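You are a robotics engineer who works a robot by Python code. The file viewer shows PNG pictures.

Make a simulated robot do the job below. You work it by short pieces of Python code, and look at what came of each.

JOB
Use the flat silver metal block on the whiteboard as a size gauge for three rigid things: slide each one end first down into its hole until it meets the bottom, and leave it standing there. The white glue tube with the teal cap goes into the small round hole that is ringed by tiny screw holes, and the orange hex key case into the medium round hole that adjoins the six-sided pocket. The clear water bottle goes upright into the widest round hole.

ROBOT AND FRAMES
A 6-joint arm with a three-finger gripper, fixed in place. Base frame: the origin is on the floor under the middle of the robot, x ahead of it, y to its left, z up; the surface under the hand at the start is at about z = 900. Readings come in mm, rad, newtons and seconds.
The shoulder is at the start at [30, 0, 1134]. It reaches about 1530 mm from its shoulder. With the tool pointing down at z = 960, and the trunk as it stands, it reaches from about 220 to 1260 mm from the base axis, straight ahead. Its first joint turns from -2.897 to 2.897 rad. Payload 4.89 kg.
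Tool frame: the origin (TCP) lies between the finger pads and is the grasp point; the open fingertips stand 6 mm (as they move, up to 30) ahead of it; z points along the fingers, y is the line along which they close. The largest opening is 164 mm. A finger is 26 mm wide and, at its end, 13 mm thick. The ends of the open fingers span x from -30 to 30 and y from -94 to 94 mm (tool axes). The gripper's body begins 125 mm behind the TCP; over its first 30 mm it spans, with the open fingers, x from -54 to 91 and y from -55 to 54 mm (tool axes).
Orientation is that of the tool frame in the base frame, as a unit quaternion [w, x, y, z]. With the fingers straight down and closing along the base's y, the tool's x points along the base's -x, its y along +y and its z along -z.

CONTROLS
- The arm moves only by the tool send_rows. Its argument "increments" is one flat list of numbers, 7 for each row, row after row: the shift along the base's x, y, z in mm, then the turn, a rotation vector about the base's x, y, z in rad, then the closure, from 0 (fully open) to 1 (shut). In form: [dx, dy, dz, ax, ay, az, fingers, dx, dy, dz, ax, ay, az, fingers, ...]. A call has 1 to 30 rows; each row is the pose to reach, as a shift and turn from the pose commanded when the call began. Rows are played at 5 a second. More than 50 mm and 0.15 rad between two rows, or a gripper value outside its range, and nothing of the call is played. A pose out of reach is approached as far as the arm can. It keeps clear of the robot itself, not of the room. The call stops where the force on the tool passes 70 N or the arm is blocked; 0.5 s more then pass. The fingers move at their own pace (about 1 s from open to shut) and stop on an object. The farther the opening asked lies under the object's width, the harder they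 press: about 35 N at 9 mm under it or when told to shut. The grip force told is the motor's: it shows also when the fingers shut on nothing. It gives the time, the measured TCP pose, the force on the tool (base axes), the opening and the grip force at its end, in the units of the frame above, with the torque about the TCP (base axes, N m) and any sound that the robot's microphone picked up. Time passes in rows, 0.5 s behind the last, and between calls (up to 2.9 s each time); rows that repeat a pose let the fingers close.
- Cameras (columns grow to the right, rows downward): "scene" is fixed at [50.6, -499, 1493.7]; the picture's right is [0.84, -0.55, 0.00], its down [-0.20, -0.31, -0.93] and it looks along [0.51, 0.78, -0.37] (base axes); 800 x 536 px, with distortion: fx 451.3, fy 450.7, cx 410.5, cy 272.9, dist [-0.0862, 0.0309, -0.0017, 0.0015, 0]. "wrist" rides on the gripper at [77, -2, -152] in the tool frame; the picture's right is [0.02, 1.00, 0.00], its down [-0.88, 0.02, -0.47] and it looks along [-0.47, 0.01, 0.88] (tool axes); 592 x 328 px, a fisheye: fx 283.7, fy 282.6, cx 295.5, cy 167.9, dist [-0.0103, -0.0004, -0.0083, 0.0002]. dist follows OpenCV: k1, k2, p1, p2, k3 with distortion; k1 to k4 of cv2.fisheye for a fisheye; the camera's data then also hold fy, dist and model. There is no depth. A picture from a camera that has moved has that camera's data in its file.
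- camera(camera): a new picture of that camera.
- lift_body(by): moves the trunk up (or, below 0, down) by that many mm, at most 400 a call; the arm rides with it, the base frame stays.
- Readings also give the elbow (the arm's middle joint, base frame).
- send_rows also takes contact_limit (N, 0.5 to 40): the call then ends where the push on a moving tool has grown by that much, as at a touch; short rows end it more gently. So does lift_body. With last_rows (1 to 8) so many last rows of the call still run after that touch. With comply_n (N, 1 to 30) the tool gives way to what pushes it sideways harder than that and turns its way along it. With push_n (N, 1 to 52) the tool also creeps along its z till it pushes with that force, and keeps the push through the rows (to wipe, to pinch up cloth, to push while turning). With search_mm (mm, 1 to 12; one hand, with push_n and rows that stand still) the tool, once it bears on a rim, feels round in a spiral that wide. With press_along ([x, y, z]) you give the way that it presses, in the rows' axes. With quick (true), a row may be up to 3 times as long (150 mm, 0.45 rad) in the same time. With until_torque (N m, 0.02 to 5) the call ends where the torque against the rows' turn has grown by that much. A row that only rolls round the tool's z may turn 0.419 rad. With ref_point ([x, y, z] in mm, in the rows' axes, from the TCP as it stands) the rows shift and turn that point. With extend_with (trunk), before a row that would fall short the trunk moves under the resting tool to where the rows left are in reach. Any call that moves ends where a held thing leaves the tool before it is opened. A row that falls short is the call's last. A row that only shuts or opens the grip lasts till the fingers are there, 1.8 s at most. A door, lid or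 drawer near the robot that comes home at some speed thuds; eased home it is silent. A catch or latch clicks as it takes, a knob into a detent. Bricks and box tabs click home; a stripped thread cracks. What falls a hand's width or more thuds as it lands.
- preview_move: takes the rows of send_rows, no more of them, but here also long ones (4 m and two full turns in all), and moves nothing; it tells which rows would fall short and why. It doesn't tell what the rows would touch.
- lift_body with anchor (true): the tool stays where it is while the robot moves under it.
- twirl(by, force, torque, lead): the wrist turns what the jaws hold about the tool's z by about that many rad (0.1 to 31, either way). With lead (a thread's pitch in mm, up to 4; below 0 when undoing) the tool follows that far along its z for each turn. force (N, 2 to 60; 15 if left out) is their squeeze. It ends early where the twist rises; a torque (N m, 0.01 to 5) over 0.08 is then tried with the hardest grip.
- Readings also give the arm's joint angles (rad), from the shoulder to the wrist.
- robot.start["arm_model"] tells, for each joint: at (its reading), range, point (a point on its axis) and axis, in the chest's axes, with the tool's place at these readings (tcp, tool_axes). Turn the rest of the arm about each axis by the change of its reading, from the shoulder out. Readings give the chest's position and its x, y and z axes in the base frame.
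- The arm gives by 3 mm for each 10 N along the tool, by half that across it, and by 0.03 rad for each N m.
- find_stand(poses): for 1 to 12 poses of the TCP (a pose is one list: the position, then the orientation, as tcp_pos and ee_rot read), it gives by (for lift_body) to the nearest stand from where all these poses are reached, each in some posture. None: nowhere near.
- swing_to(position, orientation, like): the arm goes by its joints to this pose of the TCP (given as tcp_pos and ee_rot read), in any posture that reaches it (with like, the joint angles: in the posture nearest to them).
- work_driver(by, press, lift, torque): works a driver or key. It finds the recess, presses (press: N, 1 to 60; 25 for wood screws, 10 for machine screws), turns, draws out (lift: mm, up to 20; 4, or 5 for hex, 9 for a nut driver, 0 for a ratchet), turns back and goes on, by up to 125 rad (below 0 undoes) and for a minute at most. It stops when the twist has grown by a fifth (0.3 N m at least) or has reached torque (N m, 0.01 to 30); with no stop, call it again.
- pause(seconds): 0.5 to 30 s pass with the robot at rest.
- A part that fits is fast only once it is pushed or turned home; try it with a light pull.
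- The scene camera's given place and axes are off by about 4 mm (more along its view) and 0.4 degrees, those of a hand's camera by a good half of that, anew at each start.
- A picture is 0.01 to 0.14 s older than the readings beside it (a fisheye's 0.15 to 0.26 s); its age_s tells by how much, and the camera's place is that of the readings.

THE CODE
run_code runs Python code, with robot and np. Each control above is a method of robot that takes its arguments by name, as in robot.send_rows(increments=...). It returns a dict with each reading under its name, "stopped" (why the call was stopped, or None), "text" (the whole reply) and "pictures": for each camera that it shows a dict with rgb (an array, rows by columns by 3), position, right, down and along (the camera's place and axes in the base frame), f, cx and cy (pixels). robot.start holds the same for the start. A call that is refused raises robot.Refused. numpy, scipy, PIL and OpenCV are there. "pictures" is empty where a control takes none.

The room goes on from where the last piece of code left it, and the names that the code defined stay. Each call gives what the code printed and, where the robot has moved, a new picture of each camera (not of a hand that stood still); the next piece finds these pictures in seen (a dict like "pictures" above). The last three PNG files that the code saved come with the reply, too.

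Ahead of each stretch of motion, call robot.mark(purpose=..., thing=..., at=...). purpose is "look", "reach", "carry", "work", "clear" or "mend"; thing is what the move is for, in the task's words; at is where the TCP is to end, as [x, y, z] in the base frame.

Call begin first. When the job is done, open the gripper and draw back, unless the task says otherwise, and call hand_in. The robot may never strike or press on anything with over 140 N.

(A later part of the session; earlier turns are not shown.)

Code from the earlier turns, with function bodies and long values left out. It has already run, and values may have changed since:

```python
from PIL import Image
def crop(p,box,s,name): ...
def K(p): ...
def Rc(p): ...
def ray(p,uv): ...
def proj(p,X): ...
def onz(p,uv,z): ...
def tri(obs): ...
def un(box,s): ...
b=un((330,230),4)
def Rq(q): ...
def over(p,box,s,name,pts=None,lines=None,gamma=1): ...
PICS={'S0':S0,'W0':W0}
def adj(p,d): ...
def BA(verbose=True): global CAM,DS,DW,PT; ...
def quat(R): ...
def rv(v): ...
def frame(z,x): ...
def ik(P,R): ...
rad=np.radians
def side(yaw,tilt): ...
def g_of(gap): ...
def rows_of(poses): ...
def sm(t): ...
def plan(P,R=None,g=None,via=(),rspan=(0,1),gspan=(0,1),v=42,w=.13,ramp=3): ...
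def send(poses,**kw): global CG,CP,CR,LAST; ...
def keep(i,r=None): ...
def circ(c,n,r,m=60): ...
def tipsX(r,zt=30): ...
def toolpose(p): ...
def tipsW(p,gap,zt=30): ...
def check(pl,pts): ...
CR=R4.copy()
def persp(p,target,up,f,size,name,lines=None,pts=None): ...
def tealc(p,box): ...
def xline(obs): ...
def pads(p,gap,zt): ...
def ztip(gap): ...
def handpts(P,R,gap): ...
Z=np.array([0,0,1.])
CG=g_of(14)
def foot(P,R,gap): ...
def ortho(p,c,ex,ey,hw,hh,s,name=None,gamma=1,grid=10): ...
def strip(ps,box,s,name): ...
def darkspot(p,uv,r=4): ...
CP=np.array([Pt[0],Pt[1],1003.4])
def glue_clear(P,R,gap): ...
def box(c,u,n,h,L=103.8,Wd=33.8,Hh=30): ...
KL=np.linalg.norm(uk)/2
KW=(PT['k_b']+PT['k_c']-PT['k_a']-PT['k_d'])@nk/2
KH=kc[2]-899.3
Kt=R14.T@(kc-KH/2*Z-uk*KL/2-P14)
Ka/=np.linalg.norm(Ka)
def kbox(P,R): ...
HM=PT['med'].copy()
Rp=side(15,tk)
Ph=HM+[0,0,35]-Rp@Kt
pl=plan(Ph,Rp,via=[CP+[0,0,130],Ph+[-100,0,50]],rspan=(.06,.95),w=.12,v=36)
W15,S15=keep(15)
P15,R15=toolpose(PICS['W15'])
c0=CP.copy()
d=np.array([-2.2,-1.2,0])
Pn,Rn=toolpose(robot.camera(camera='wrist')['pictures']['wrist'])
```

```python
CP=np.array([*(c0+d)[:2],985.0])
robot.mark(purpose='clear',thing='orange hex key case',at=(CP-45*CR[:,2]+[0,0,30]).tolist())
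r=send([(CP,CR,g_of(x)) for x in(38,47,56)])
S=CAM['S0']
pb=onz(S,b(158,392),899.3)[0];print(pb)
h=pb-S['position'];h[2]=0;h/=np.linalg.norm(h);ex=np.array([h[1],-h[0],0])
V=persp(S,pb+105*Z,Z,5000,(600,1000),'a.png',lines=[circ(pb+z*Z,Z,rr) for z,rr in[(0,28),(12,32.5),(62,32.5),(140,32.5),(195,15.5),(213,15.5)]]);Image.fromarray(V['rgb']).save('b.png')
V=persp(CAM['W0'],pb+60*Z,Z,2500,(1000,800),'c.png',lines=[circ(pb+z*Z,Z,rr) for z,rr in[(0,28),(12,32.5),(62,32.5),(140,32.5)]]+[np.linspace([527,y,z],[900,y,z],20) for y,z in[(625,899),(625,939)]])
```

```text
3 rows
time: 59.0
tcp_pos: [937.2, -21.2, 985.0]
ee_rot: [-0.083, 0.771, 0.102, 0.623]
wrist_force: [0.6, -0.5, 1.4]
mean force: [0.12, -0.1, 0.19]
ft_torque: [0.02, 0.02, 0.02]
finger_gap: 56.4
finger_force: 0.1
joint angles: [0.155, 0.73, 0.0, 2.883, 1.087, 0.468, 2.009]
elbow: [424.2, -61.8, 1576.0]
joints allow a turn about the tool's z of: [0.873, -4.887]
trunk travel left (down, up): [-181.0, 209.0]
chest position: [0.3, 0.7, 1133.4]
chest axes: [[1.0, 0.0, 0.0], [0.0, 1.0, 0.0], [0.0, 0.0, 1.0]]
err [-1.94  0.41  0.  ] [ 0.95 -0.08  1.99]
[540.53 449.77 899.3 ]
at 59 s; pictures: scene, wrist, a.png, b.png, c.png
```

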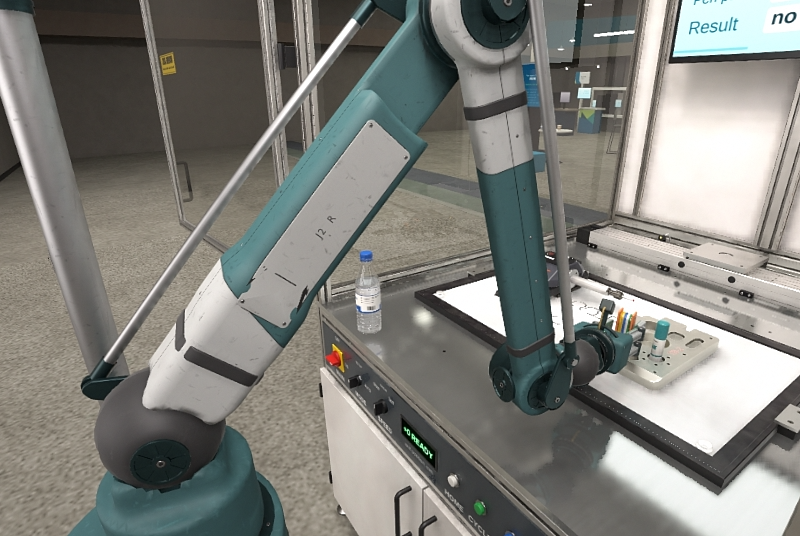

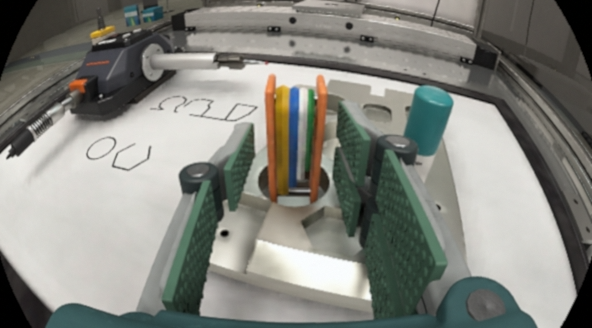

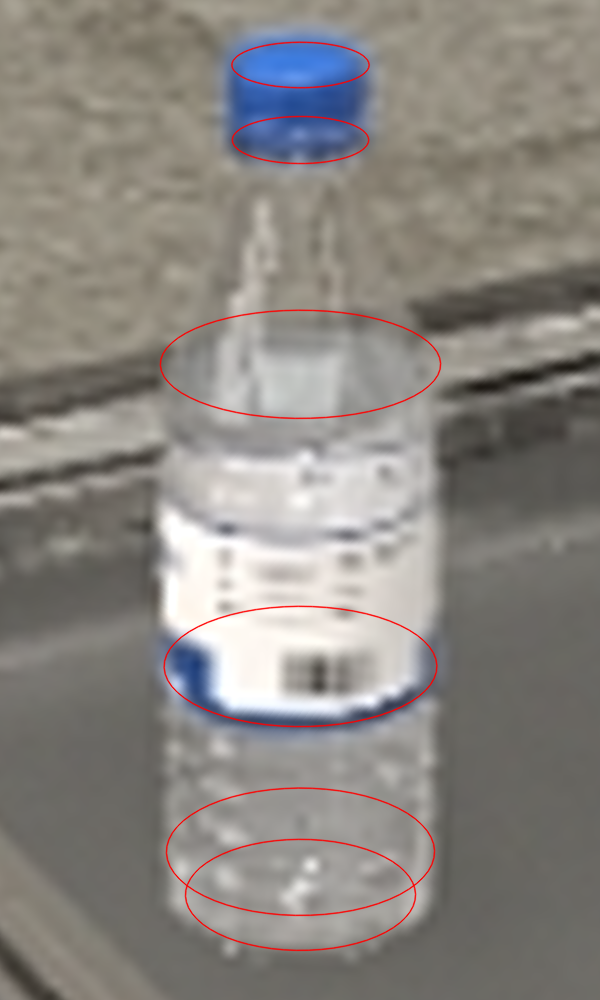

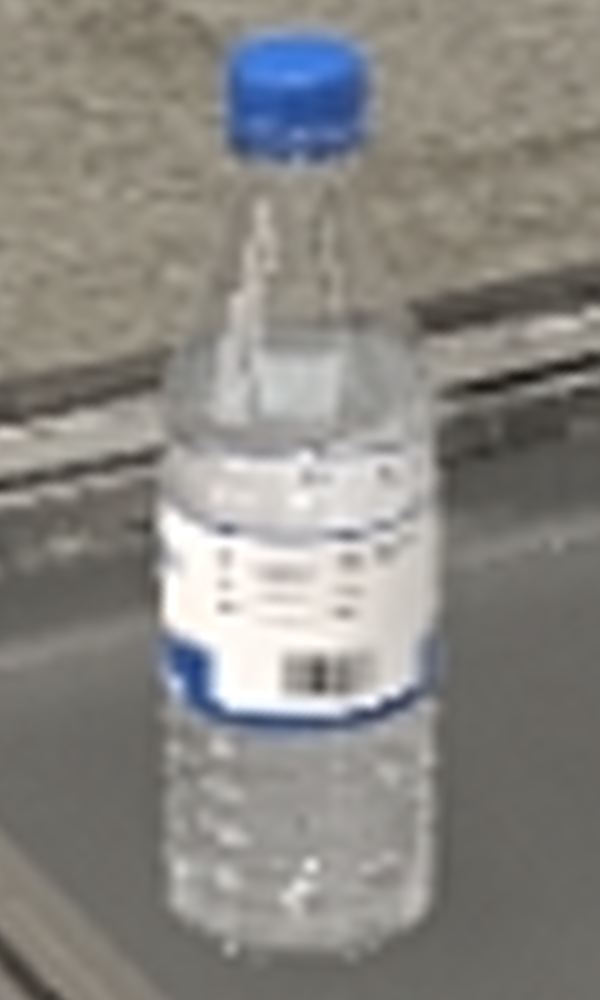

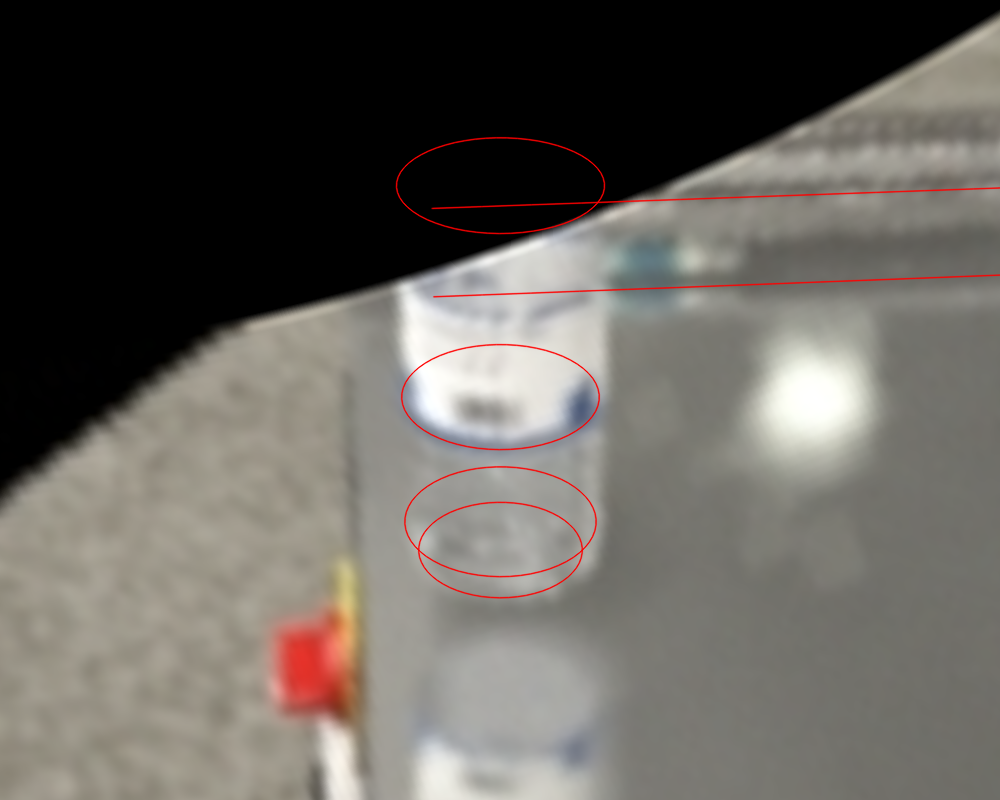

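```python
W16,S16=keep(16)
pb=np.array([541,450,899.3])
Rb=frame(-Z,[np.cos(rad(97)),np.sin(rad(97)),0]);Pb=pb+(100+ztip(65))*Z
Ppre=Pb+135*Z
pl=plan(Ppre,Rb,g_of(92),via=[CP-170*CR[:,2]+[0,0,70],Ppre+[40,-90,85]],rspan=(.05,.85),gspan=(.3,.8),v=44)
def cylclear(A,c,rr,top): d=np.hypot(*(A[:,:2]-c[:2]).T)-rr;return np.hypot(np.maximum(d,0),np.maximum(A[:,2]-top,0)).min()
for P,R,g in pl:
    F,B=handpts(P,R,163.5*(1-g));A=np.r_[F,B];wr=P-297*R[:,2];e=wr-[30,0,0];e[2]=0;pv=wr-100*e/np.linalg.norm(e)
    print(P,ik(P,R),'glue',round(glue_clear(P,R,163.5*(1-g))),'case',round(cylclear(A,HM,22,1026)),'bottle',round(cylclear(A,pb,33,1113)),round(cylclear(np.array([wr,pv]),pb,33,1113)),(CR.T@(P-CP))[1:])
print(robot.preview_move(increments=rows_of(pl))['text'])
```

```text
cam in tool [  76.85   -0.45 -150.41] [ 1.49  2.15 -0.09]
[930.38 -23.49 990.79] [0.16 0.71 2.88 1.09 0.47 2.01] glue 23 case 6 bottle 469 500 [-0.45 -9.96]
[ 912.69  -24.61 1002.64] [0.17 0.68 2.89 1.09 0.47 2.  ] glue 32 case 9 bottle 464 500 [ -3.95 -29.44]
[ 886.49  -20.31 1020.43] [0.18 0.61 2.86 1.06 0.52 1.99] glue 49 case 27 bottle 457 503 [-14.88 -56.84]
[ 853.37   -6.03 1043.12] [0.18 0.51 2.81 1.   0.6  1.97] glue 86 case 58 bottle 441 503 [-37.25 -89.27]
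[ 824.06   13.78 1063.19] [0.17 0.4  2.73 0.92 0.68 1.96] glue 121 case 85 bottle 416 502 [ -63.97 -116.15]
[ 799.81   34.67 1079.64] [0.15 0.31 2.65 0.84 0.76 1.95] glue 153 case 111 bottle 394 500 [ -90.42 -137.23]
[ 778.62   55.95 1093.79] [0.13 0.23 2.56 0.76 0.82 1.94] glue 183 case 137 bottle 369 498 [-116.46 -154.82]
[ 759.43   77.5  1106.37] [0.09 0.16 2.48 0.68 0.89 1.94] glue 212 case 163 bottle 342 494 [-142.24 -170.14]
[ 741.57   99.38 1117.79] [0.05 0.11 2.4  0.59 0.95 1.93] glue 240 case 188 bottle 317 489 [-168.   -183.87]
[ 724.6   121.71 1128.33] [0.   0.07 2.33 0.51 1.01 1.94] glue 268 case 213 bottle 291 480 [-193.97 -196.46]
[ 708.2   144.68 1138.17] [-0.05  0.04  2.27  0.43  1.07  1.94] glue 296 case 239 bottle 264 469 [-220.4 -208.2]
[ 692.08  168.52 1147.43] [-0.11  0.02  2.21  0.35  1.14  1.95] glue 325 case 266 bottle 237 457 [-247.6  -219.34]
[ 675.97  193.58 1156.18] [-0.18  0.01  2.16  0.27  1.2   1.95] glue 355 case 293 bottle 210 445 [-275.97 -230.05]
[ 659.55  220.34 1164.47] [-0.25  0.02  2.12  0.2   1.27  1.96] glue 386 case 323 bottle 182 431 [-306.06 -240.53]
[ 642.39  249.59 1172.3 ] [-0.33  0.03  2.08  0.14  1.35  1.97] glue 420 case 355 bottle 154 416 [-338.76 -250.97]
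[ 623.78  282.81 1179.52] [-0.41  0.05  2.05  0.08  1.43  1.98] glue 458 case 391 bottle 125 402 [-375.66 -261.67]
[ 603.86  320.04 1185.24] [-0.49  0.08  2.03  0.03  1.51  2.  ] glue 500 case 430 bottle 97 388 [-416.78 -272.25]
[ 584.49  357.97 1187.84] [-0.57  0.11  2.02  0.    1.57  2.02] glue 542 case 471 bottle 71 378 [-458.43 -281.49]
[ 565.81  396.25 1185.68] [-0.64  0.12  2.02  0.    1.57  2.08] glue 583 case 510 bottle 50 371 [-500.24 -289.  ]
[ 552.55  424.5  1178.8 ] [-0.68  0.14  2.03  0.    1.57  2.13] glue 611 case 537 bottle 40 363 [-530.97 -292.92]
[ 544.52  442.13 1169.94] [-0.71  0.16  2.05  0.    1.57  2.16] glue 628 case 553 bottle 32 354 [-550.07 -294.19]
[ 541.    450.   1163.67] [-0.72  0.16  2.06  0.    1.57  2.17] glue 636 case 560 bottle 28 348 [-558.59 -294.2 ]
every row is in reach
at 59 s; pictures: scene, wrist
```

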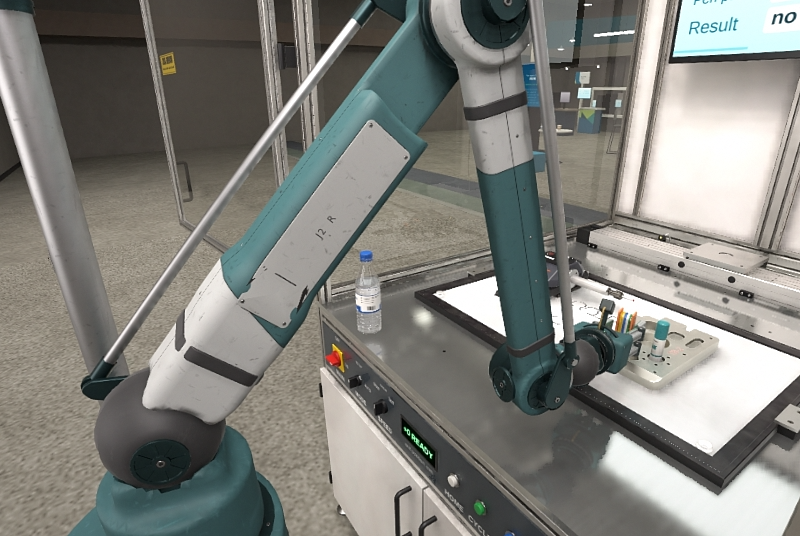

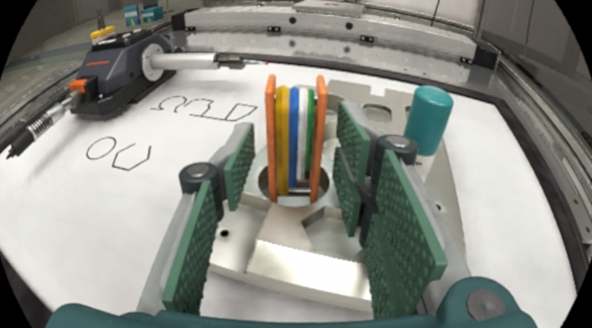

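```python
pl=plan(Ppre,Rb,g_of(92),via=[CP-190*CR[:,2]+[0,-6,70],Ppre+[40,-90,85]],rspan=(.06,.85),gspan=(.3,.8),v=44)
robot.mark(purpose='reach',thing='clear water bottle',at=Pb.tolist())
r=send(pl)
```

```text
22 rows
time: 63.9
tcp_pos: [540.4, 451.3, 1162.1]
ee_rot: [0.001, 0.663, 0.748, -0.001]
wrist_force: [-0.5, 0.1, 0.1]
ft_torque: [0.0, -0.02, -0.01]
finger_gap: 90.9
finger_force: 0.1
joint angles: [-0.724, 0.169, 0.0, 2.065, -0.003, 1.573, 2.175]
elbow: [102.9, 68.1, 1720.5]
joints allow a turn about the tool's z of: [0.698, -5.061]
trunk travel left (down, up): [-181.0, 209.0]
chest position: [0.2, 0.7, 1133.4]
chest axes: [[1.0, 0.0001, 0.0001], [-0.0001, 1.0, 0.0001], [-0.0001, -0.0001, 1.0]]
err [-0.6   1.3  -1.57] [-2.82 -0.17 -1.84]
at 64 s; pictures: scene, wrist
```

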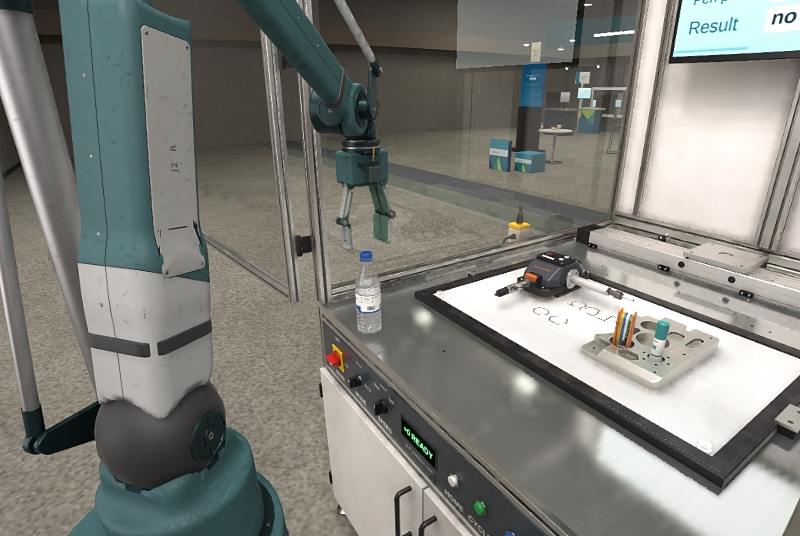

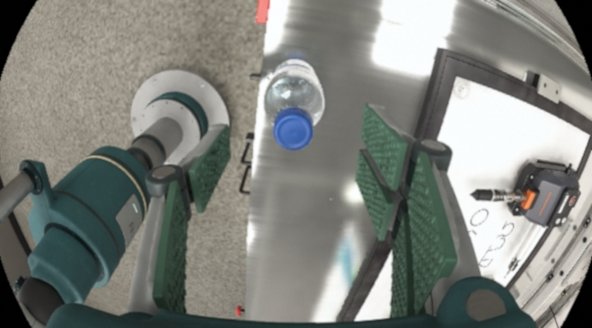

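```python
W17,S17=keep(17);P17,R17=toolpose(PICS['W17']);print(P17)
X_,e_=tri([(W17,(293.3,132)),(S17,b(145,91))]);print(X_,e_)
pb2=np.array([X_[0],X_[1],899.3])
def bot(c,ax=Z): return [circ(c+z*ax,ax,rr) for z,rr in[(10,32.5),(62,32.5),(112,32.5),(196,15.8),(214,15.8)]]
over(W17,(245,45,345,165),8,'a.png',None,bot(pb2));crop(W17,(245,45,345,165),8,'b.png')
```

```text
cam in tool [  76.92    0.06 -152.62] [-2.45  0.14  0.4 ]
[ 542.5   451.82 1162.65]
[ 541.08  449.82 1113.19] [[-0.6, -0.4], [0.2, -0.0]]
at 64 s; pictures: a.png, b.png
```

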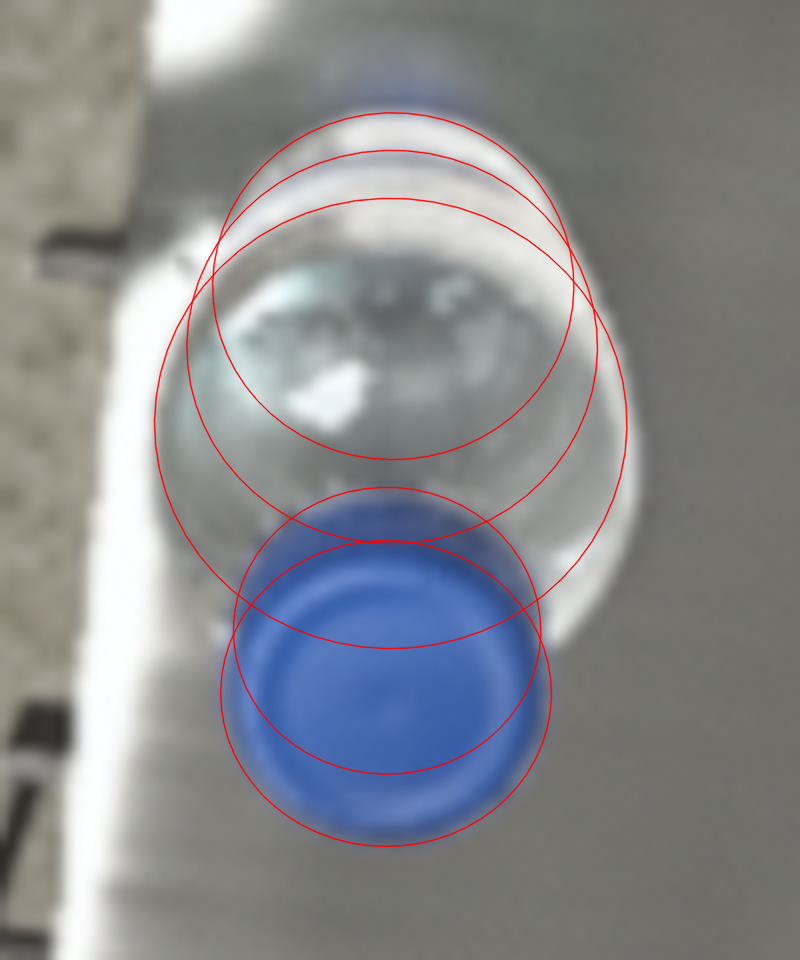

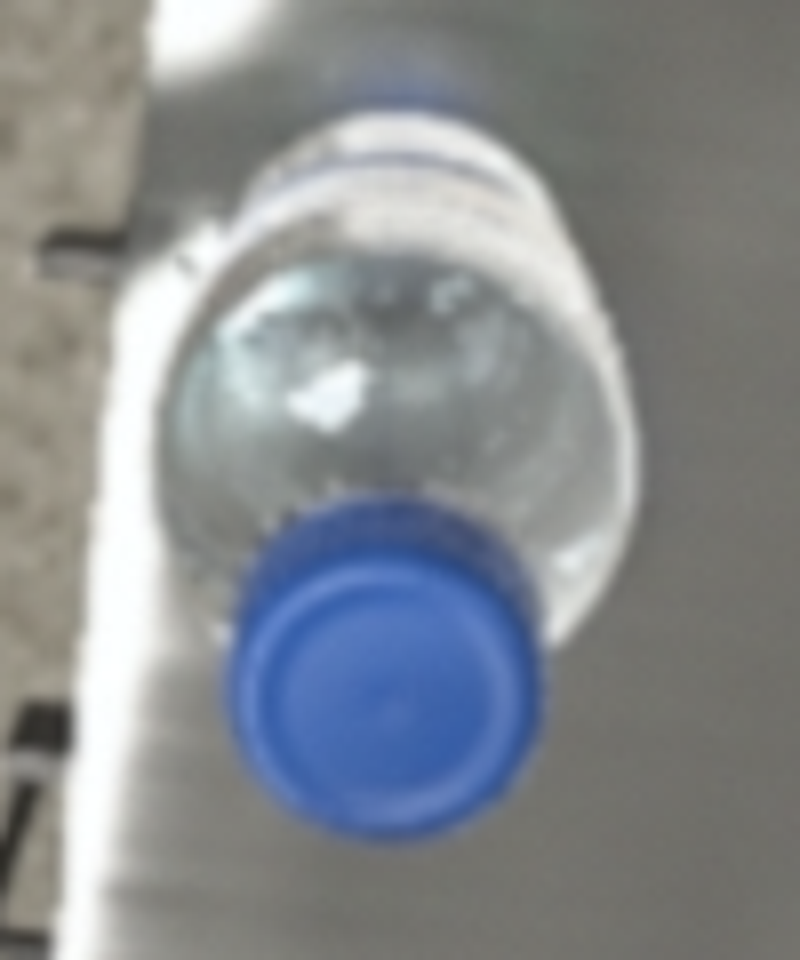

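```python
Pb=np.array([540.9,449.0,Pb[2]])
r=send(plan(Pb,v=30,ramp=2))
if not r['stopped']: r=send([(CP,CR,g_of(55))])
```

```text
7 rows
time: 65.6
tcp_pos: [542.5, 450.7, 1025.6]
ee_rot: [0.0, 0.662, 0.749, 0.0]
wrist_force: [-0.6, 0.0, 0.5]
ft_torque: [0.01, -0.03, -0.02]
finger_gap: 90.9
finger_force: 0.1
joint angles: [-0.721, 0.312, 0.0, 2.327, 0.002, 1.571, 2.173]
elbow: [167.5, 117.8, 1698.4]
joints allow a turn about the tool's z of: [0.698, -5.061]
trunk travel left (down, up): [-181.0, 209.0]
chest position: [0.3, 0.7, 1133.4]
chest axes: [[1.0, 0.0, 0.0], [0.0, 1.0, 0.0], [0.0, 0.0, 1.0]]
err [ 1.6   1.7  -3.07] [-0.   -0.    0.99]
1 rows
time: 66.5
tcp_pos: [542.2, 450.6, 1025.9]
ee_rot: [0.0, 0.662, 0.749, -0.001]
wrist_force: [-1.2, -0.6, 0.4]
mean force: [-0.31, 0.02, 0.22]
ft_torque: [0.0, 0.05, 0.01]
finger_gap: 60.5
finger_force: 18.4
joint angles: [-0.721, 0.312, 0.0, 2.327, 0.002, 1.573, 2.173]
elbow: [167.5, 117.8, 1698.4]
joints allow a turn about the tool's z of: [0.698, -5.061]
trunk travel left (down, up): [-181.0, 209.0]
chest position: [0.2, 0.7, 1133.4]
chest axes: [[1.0, 0.0, 0.0001], [0.0, 1.0, 0.0], [-0.0001, 0.0, 1.0]]
err [ 1.3   1.6  -2.77] [-1.5   1.33  0.99]
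at 67 s; pictures: scene, wrist
```

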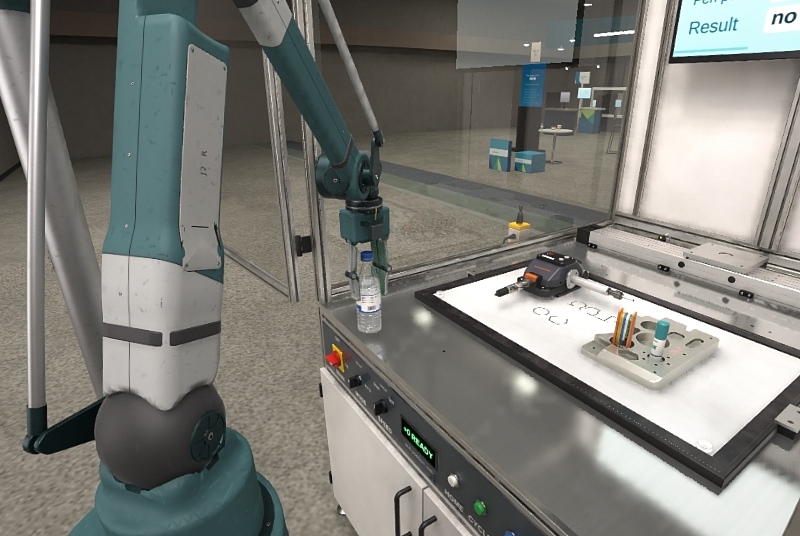

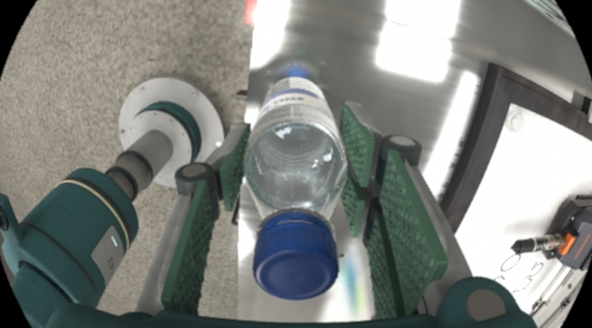

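```python
W18,S18=keep(18);P18,R18=toolpose(PICS['W18']);print(P18,R18[:,2]*1000)
over(W18,(225,55,370,310),4,'a.png',None,bot(pb2+[.4,0,0]))
V=persp(S18,pb+125*Z,Z,4000,(600,1000),'b.png',lines=bot(pb2+[.4,0,0]))
HB=PT['big'].copy();Ot=R18.T@(pb2+[.4,0,0]-P18);print(Ot)
Ph=HB+30*Z-Rb@Ot
CGs=CG;CG=g_of(50)
pl=plan(Ph,via=[CP+[0,0,150],np.array([800,200,1215]),np.array([Ph[0],Ph[1],1215]),Ph+50*Z],v=40)
for P,R,g in pl: print(P,P+R@Ot,ik(P,R))
print(robot.preview_move(increments=rows_of(pl))['text']);CG=CGs
```

```text
cam in tool [  74.29   -1.28 -151.7 ] [-1.66  2.95  4.17]
[ 542.83  448.72 1025.31] [   -0.97     1.01 -1000.  ]
[  1.11  -1.1  126.02]
[ 541.04  448.86 1038.41] [539.81 449.83 912.4 ] [-0.72  0.29  2.3   0.    1.57  2.17]
[ 542.24  447.71 1057.82] [541.01 448.68 931.81] [-0.72  0.27  2.26  0.    1.57  2.17]
[ 546.73  443.4  1086.36] [545.5  444.37 960.34] [-0.71  0.24  2.21  0.    1.57  2.16]
[ 558.6   431.99 1121.55] [557.37 432.96 995.53] [-0.68  0.21  2.14  0.    1.57  2.13]
[ 577.22  414.09 1150.56] [ 575.99  415.06 1024.54] [-0.65  0.18  2.08  0.    1.57  2.1 ]
[ 600.76  391.47 1171.68] [ 599.54  392.44 1045.67] [-0.6   0.18  2.04  0.    1.57  2.05]
[ 626.98  366.28 1185.61] [ 625.75  367.25 1059.6 ] [-0.55  0.18  2.01  0.    1.57  2.  ]
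[ 654.41  339.92 1193.97] [ 653.18  340.88 1067.96] [-0.5   0.19  1.99  0.    1.57  1.95]
[ 682.31  313.07 1198.46] [ 681.08  314.04 1072.45] [-0.45  0.21  1.98  0.    1.57  1.9 ]
[ 710.15  286.02 1202.01] [ 708.92  286.98 1075.99] [-0.4   0.23  1.97  0.    1.57  1.85]
[ 737.84  258.76 1205.14] [ 736.61  259.73 1079.13] [-0.35  0.25  1.96  0.    1.57  1.8 ]
[ 765.38  231.31 1207.85] [ 764.15  232.28 1081.84] [-0.3   0.27  1.94  0.    1.57  1.75]
[ 792.77  203.67 1210.14] [ 791.54  204.64 1084.13] [-0.26  0.3   1.93  0.    1.57  1.71]
[ 820.    175.83 1212.  ] [ 818.77  176.8  1085.98] [-0.22  0.33  1.91  0.    1.57  1.67]
[ 847.05  147.81 1213.41] [ 845.82  148.77 1087.4 ] [-0.18  0.37  1.9   0.    1.57  1.63]
[ 873.93  119.59 1214.38] [ 872.7   120.56 1088.37] [-0.14  0.4   1.88  0.    1.57  1.59]
[ 900.63   91.19 1214.91] [ 899.4    92.16 1088.89] [-0.1   0.44  1.86 -0.    1.57  1.55]
[ 927.14   62.62 1214.94] [ 925.92   63.59 1088.93] [-0.07  0.48  1.84 -0.    1.57  1.52]
[ 953.61   34.02 1214.06] [ 952.39   34.99 1088.05] [-0.04  0.52  1.82 -0.    1.57  1.48]
[ 980.04    5.47 1211.67] [ 978.81    6.43 1085.65] [-0.01  0.56  1.8  -0.    1.57  1.45]
[1006.27  -22.87 1206.47] [1005.04  -21.91 1080.45] [ 0.02  0.61  1.78 -0.    1.57  1.42]
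[1030.89  -49.48 1193.07] [1029.66  -48.51 1067.05] [ 0.05  0.66  1.77 -0.    1.57  1.4 ]
[1035.25  -54.19 1156.21] [1034.02  -53.22 1030.19] [ 0.05  0.69  1.83 -0.    1.57  1.39]
[1035.25  -54.19 1126.97] [1034.02  -53.22 1000.95] [ 0.05  0.7   1.87 -0.    1.57  1.39]
[1035.25  -54.19 1107.48] [1034.02  -53.22  981.46] [ 0.05  0.71  1.9  -0.    1.57  1.39]
[1035.25  -54.19 1097.73] [1034.02  -53.22  971.72] [ 0.05  0.72  1.91 -0.    1.57  1.39]
every row is in reach
at 67 s; pictures: scene, wrist, a.png, b.png
```

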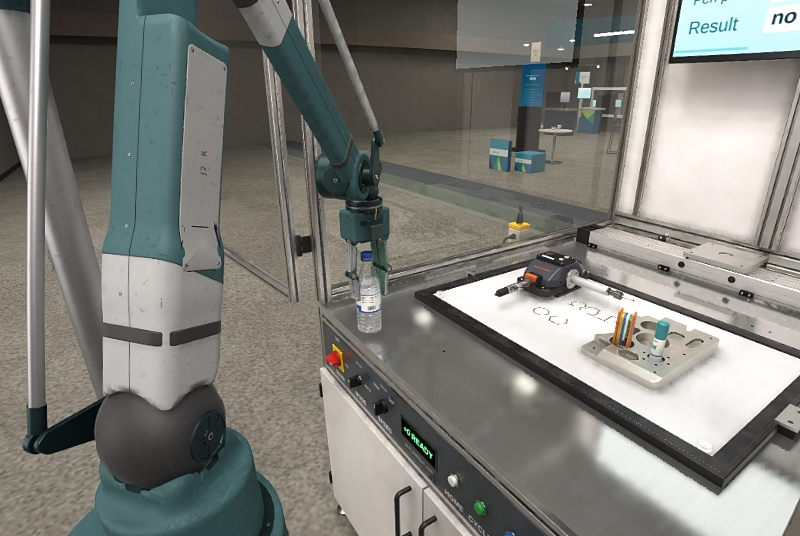

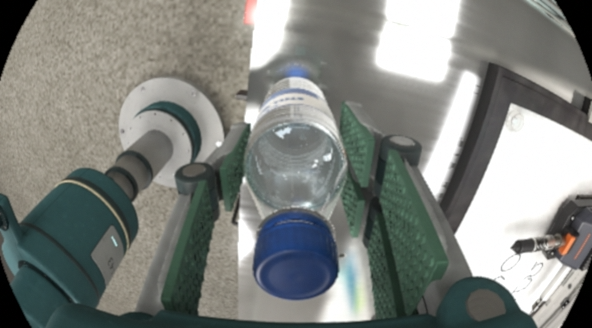

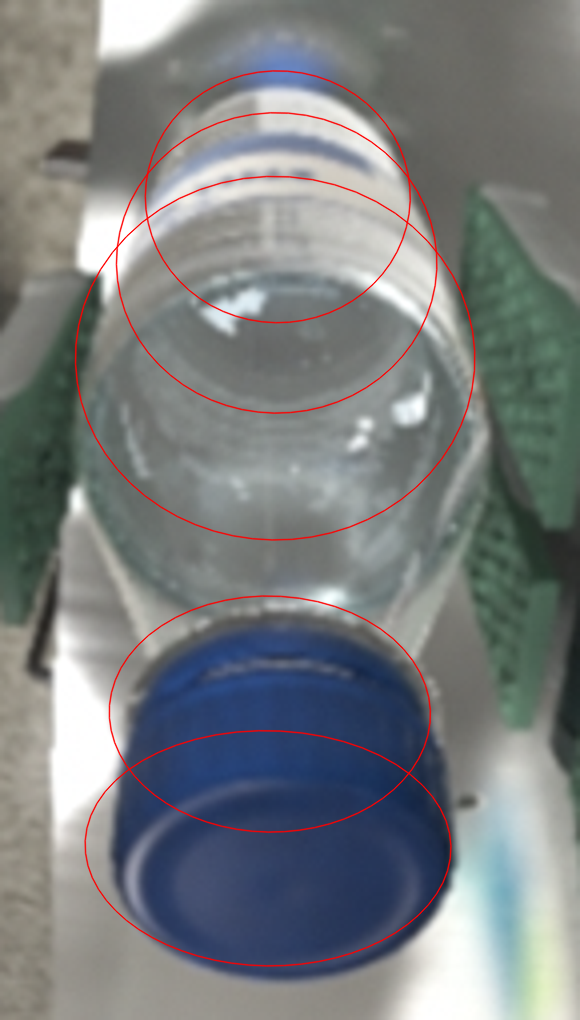

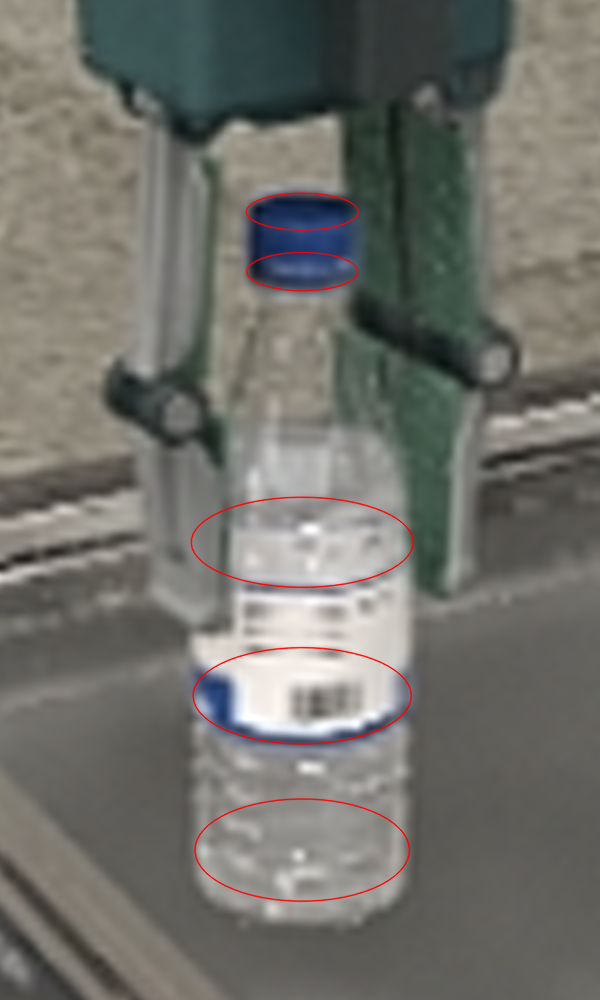

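```python
Ot=np.array([-.5,-.3,126.]);Ph=HB+30*Z-Rb@Ot
robot.mark(purpose='carry',thing='clear water bottle',at=(Ph-50*Z).tolist())
CG=g_of(50)
pl=plan(Ph,via=[CP+[0,0,150],np.array([800,200,1225]),np.array([Ph[0],Ph[1],1240])],v=38)
for P,R,g in pl[-9:]: o=P+R@Ot;print(o,round(cylclear(circ(o,Z,32),HM,22,1026)))
assert min(cylclear(circ(P+R@Ot,Z,32),HM,22,1026) for P,R,g in pl)>18
r=send([(CP,CR,CG)]+pl)
```

```text
[ 926.     63.3  1106.86] 87
[ 951.01   36.32 1105.13] 79
[ 975.55    9.85 1098.  ] 72
[ 998.39  -14.78 1083.11] 57
[1016.91  -34.77 1058.59] 33
[1028.56  -47.34 1026.16] 17
[1032.79  -51.9   999.28] 23
[1033.89  -53.08  980.93] 25
[1034.02  -53.22  971.72] 25
Traceback (most recent call last):
  File "code51", line 7, in <module>
    assert min(cylclear(circ(P+R@Ot,Z,32),HM,22,1026) for P,R,g in pl)>18
           ^^^^^^^^^^^^^^^^^^^^^^^^^^^^^^^^^^^^^^^^^^^^^^^^^^^^^^^^^^^^^^
AssertionError
at 67 s; pictures: none, as the robot has not moved
```

```python
pl=plan(Ph,via=[CP+[0,0,150],np.array([800,200,1215]),np.array([Ph[0]+16,Ph[1]-10,1235])],v=38)
m=min(cylclear(circ(P+R@Ot,Z,32),HM,22,1026) for P,R,g in pl);print(m,len(pl));assert m>22
r=send([(CP,CR,CG)]+pl)
```

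```text
23.62797683738351 27
28 rows
time: 72.7
tcp_pos: [1034.6, -51.4, 1096.4]
ee_rot: [-0.003, 0.664, 0.748, 0.0]
wrist_force: [0.5, 0.2, -4.6]
ft_torque: [-0.02, 0.05, -0.02]
finger_gap: 59.9
finger_force: 30.0
joint angles: [0.052, 0.721, 0.0, 1.918, 0.0, 1.573, 1.4]
elbow: [423.0, -20.0, 1579.7]
joints allow a turn about the tool's z of: [1.571, -4.363]
trunk travel left (down, up): [-181.0, 209.0]
chest position: [0.6, 0.7, 1133.4]
chest axes: [[1.0, 0.0, -0.0003], [0.0, 1.0, 0.0], [0.0003, 0.0, 1.0]]
err [ 0.34  1.29 -1.32] [ 3.97  4.49 -3.33]
at 73 s; pictures: scene, wrist
```

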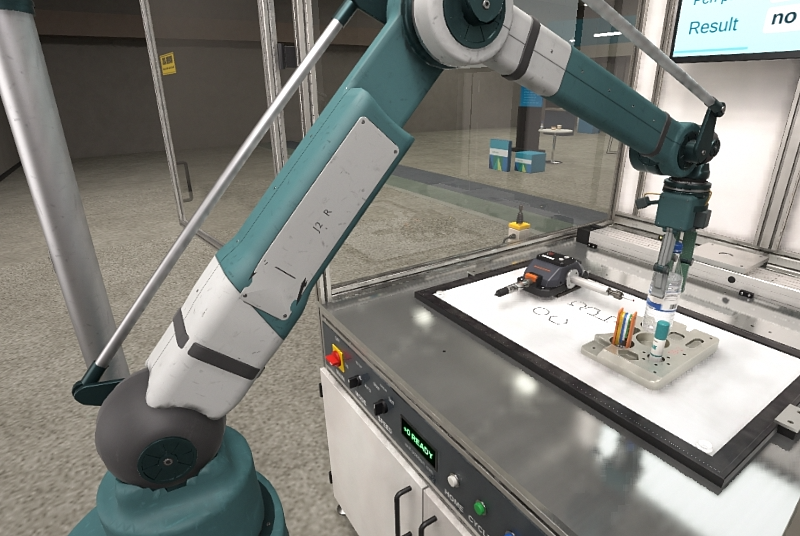

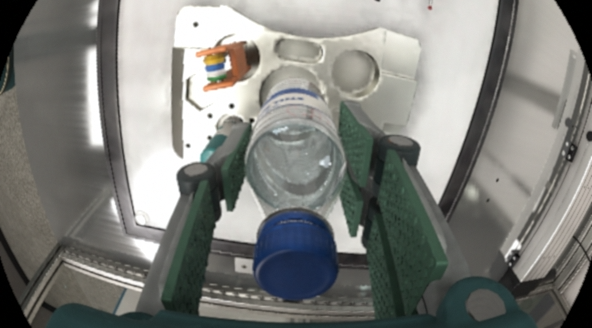

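```python
W19,S19=keep(19);P19,R19=toolpose(PICS['W19']);o=P19+R19@Ot;print(P19,o,HB,R19[:,2]*1000)
def bot(c,ax=Z): return [circ(c+z*ax,ax,rr) for z,rr in[(8,31.5),(62,31.5),(214,15)]]
over(W19,(180,10,400,130),6,'a.png',[PT[k] for k in('h3','s2','s3')],[circ(HB,Z,36.7),circ(PT['med2'],Z,27.5)]+bot(o,-R19[:,2]))
V=persp(S19,HB+45*Z,Z,5500,(900,900),'b.png',lines=[circ(HB,Z,36.7)]+bot(o,-R19[:,2]))
strip([W18,W19],(235,55,360,305),4,'c.png')
```

```text
cam in tool [  77.59   -0.38 -150.55] [-3.11 -3.83 -0.63]
[1036.43  -50.84 1095.18] [1035.95  -51.38  969.19] [1034.02  -53.22  941.72] [   -1.88    -0.07 -1000.  ]
at 73 s; pictures: a.png, b.png, c.png
```

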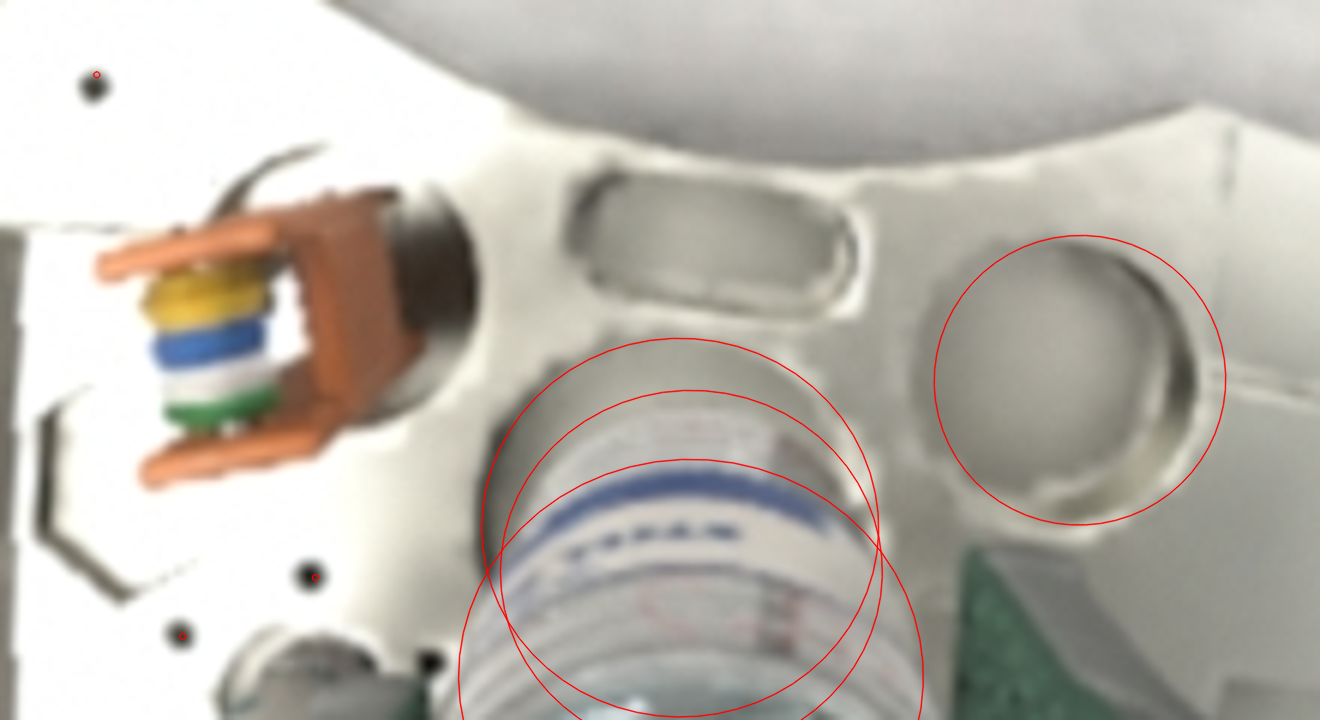

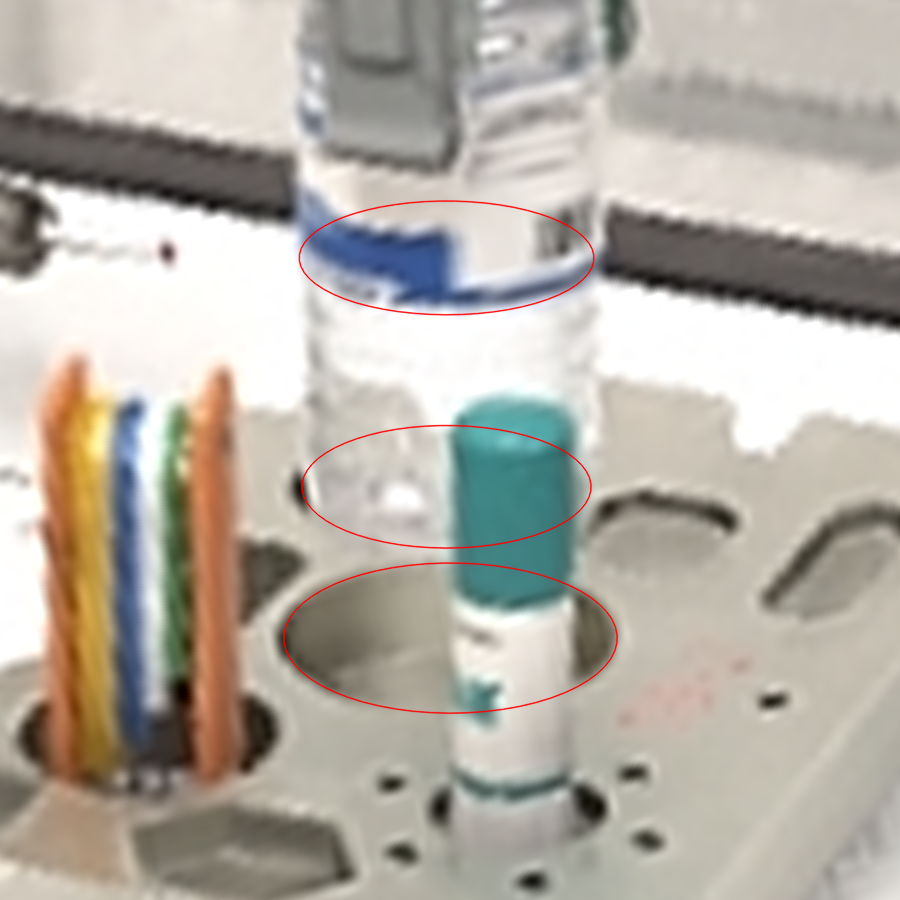

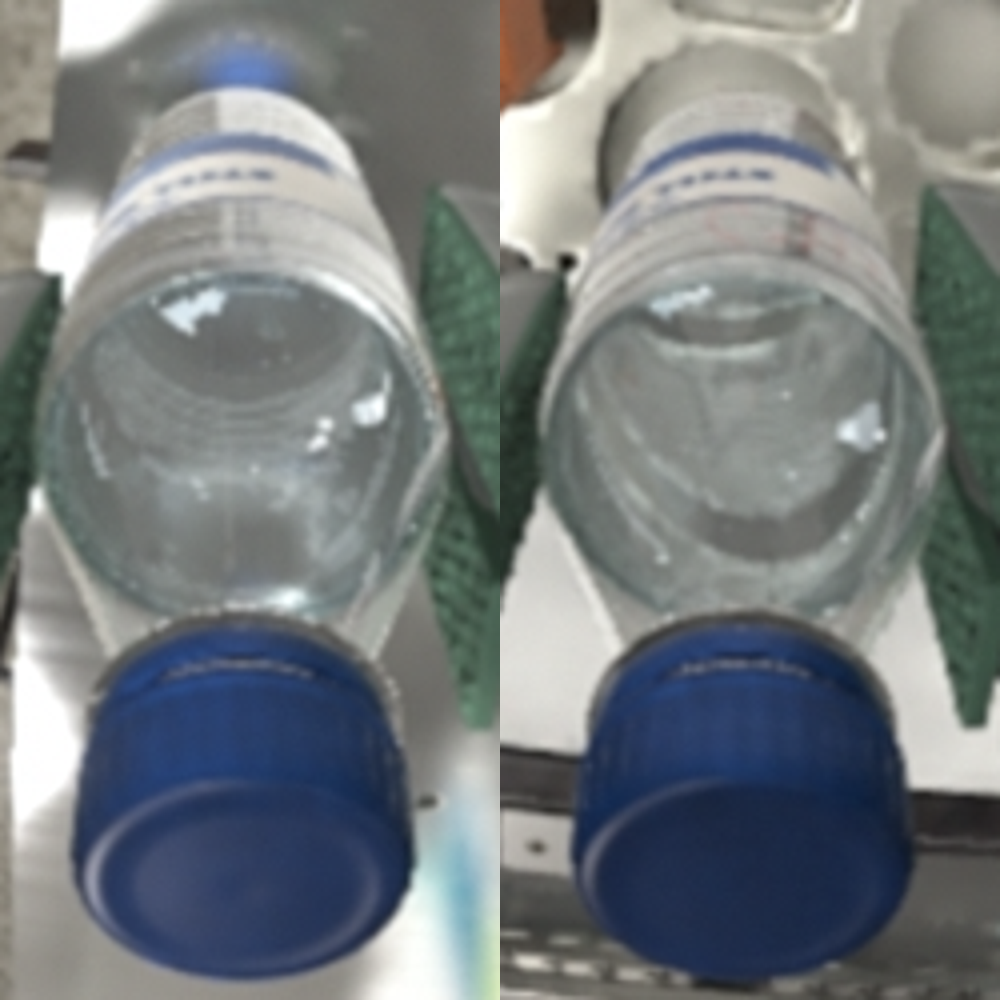

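```python
c0=CP.copy();d=np.array([-2.8,-.8,0])
r=send([(c0+d*.7-10*Z,CR,CG)]+[(c0+d-z*Z,CR,CG) for z in(22,34,44,47,49,51,53,55)],contact_limit=6)
Pn,Rn=toolpose(robot.camera(camera='wrist')['pictures']['wrist']);print(Pn,Pn+Rn@Ot)
```

```text
9 rows
time: 76.0
tcp_pos: [1031.6, -53.6, 1045.0]
ee_rot: [-0.002, 0.664, 0.748, 0.001]
wrist_force: [0.7, 0.2, -2.6]
ft_torque: [0.0, -0.02, -0.02]
finger_gap: 59.9
finger_force: 30.5
joint angles: [0.054, 0.749, 0.0, 1.995, 0.0, 1.573, 1.398]
elbow: [435.9, -21.3, 1569.7]
joints allow a turn about the tool's z of: [1.571, -4.363]
trunk travel left (down, up): [-181.0, 209.0]
chest position: [0.4, 0.7, 1133.4]
chest axes: [[1.0, 0.0, -0.0001], [0.0, 1.0, 0.0], [0.0001, 0.0, 1.0]]
stopped in row 9: the force on the tool changed by as much as was asked; the commanded pose now lies on the row's line, as far along as the tool got
err [ 0.14 -0.11  2.28] [ 4.15  1.67 -3.33]
[1032.86  -52.61 1045.58] [1032.49  -53.12  919.58]
at 76 s; pictures: scene, wrist
```

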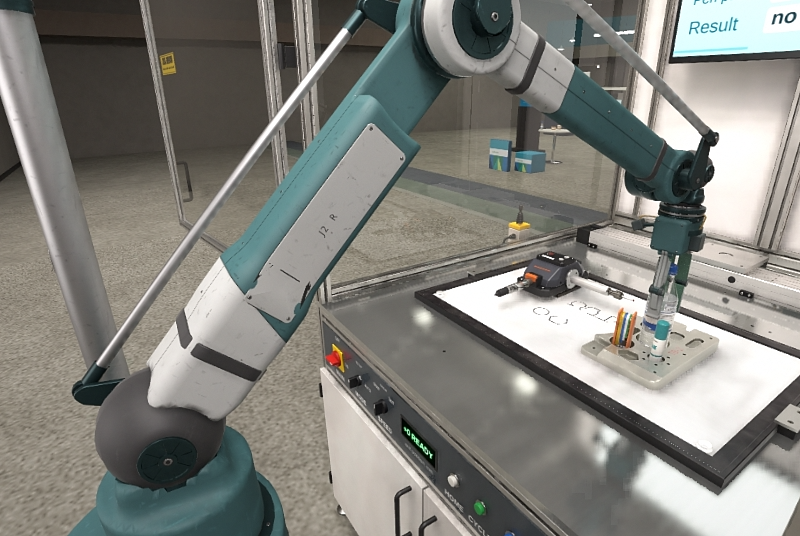

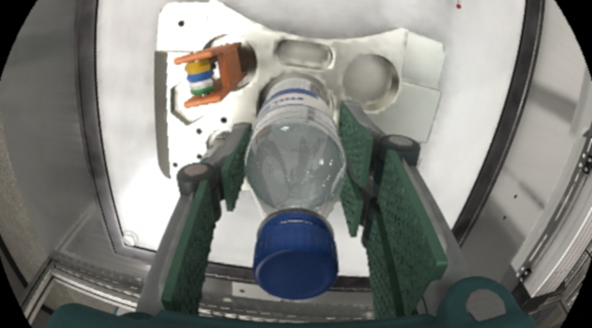

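```python
CP=np.array([*(c0+d)[:2],1045.5]);Pf=CP+[0,0,185]
robot.mark(purpose='clear',thing='clear water bottle',at=Pf.tolist())
r=send([(CP,CR,g_of(x)) for x in(66,80)])
if not r['stopped'] and r['finger_gap']>76: r=send(plan(Pf,v=36))
```

```text
2 rows
time: 77.3
tcp_pos: [1031.2, -53.7, 1044.8]
ee_rot: [-0.001, 0.663, 0.748, 0.001]
wrist_force: [-0.2, -0.5, -0.5]
mean force: [0.31, 0.2, -0.64]
ft_torque: [0.0, -0.01, 0.05]
finger_gap: 80.0
finger_force: 0.1
joint angles: [0.054, 0.749, 0.0, 1.995, 0.002, 1.571, 1.398]
elbow: [435.9, -21.3, 1569.7]
joints allow a turn about the tool's z of: [1.571, -4.363]
trunk travel left (down, up): [-181.0, 209.0]
chest position: [0.3, 0.7, 1133.4]
chest axes: [[1.0, 0.0, 0.0], [0.0, 1.0, 0.0], [0.0, 0.0, 1.0]]
err [-0.26 -0.21 -0.7 ] [ 2.82  0.17 -1.84]
9 rows
time: 79.5
tcp_pos: [1030.0, -54.5, 1230.4]
ee_rot: [-0.001, 0.663, 0.748, 0.001]
wrist_force: [1.0, -0.6, -0.8]
ft_torque: [-0.02, 0.03, -0.05]
finger_gap: 80.0
finger_force: 0.0
joint angles: [0.056, 0.653, 0.0, 1.714, 0.002, 1.571, 1.396]
elbow: [388.8, -21.1, 1604.9]
joints allow a turn about the tool's z of: [1.571, -4.363]
trunk travel left (down, up): [-181.0, 209.0]
chest position: [0.4, 0.7, 1133.4]
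chest axes: [[1.0, 0.0, -0.0001], [0.0, 1.0, 0.0], [0.0001, 0.0, 1.0]]
err [-1.46 -1.01 -0.1 ] [ 2.82  0.17 -1.84]
at 80 s; pictures: scene, wrist
```

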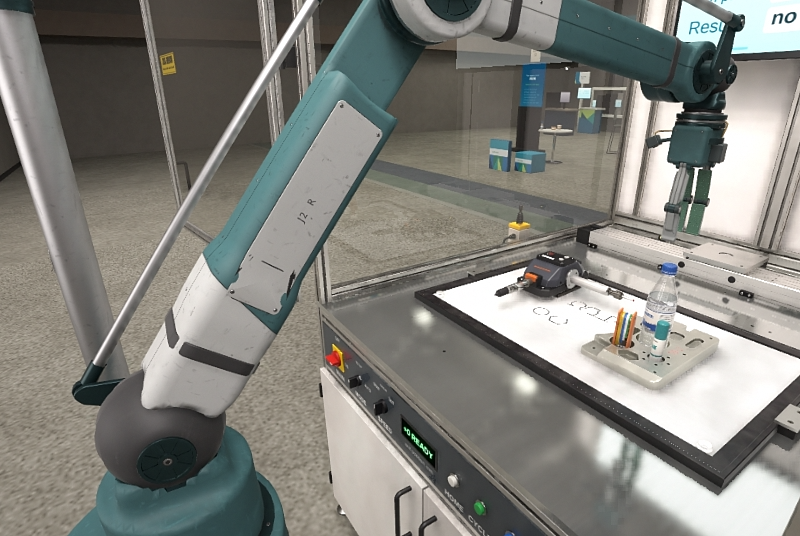

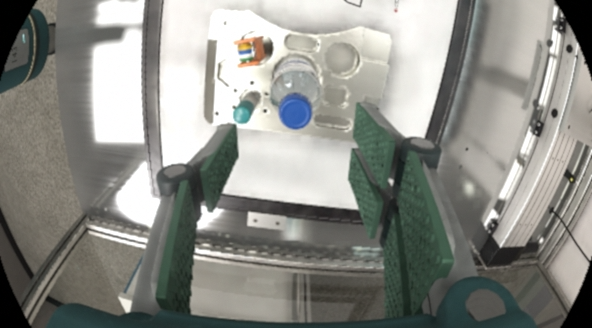

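```python
W20,S20=keep(20)
L=[circ([966,-98.5,935+95],Z,12),circ([1032.5,-53,920+214],Z,15)]+box(np.array([963.6,-15,921.8+KL/2]),Z,Rp[:,1],np.cross(Z,Rp[:,1]),KL,KW,KH)
pts=[PT[k] for k in('h1','h2','h3','s1','s2','s6','ruby')]
V=persp(S20,[1000,-55,1015],Z,4000,(1000,1000),'a.png',lines=L,pts=pts)
over(W20,(195,0,410,150),5,'b.png',pts,L)
```

```text
cam in tool [  76.07   -0.8  -150.69] [-0.15 -1.67  1.49]
at 80 s; pictures: a.png, b.png
```

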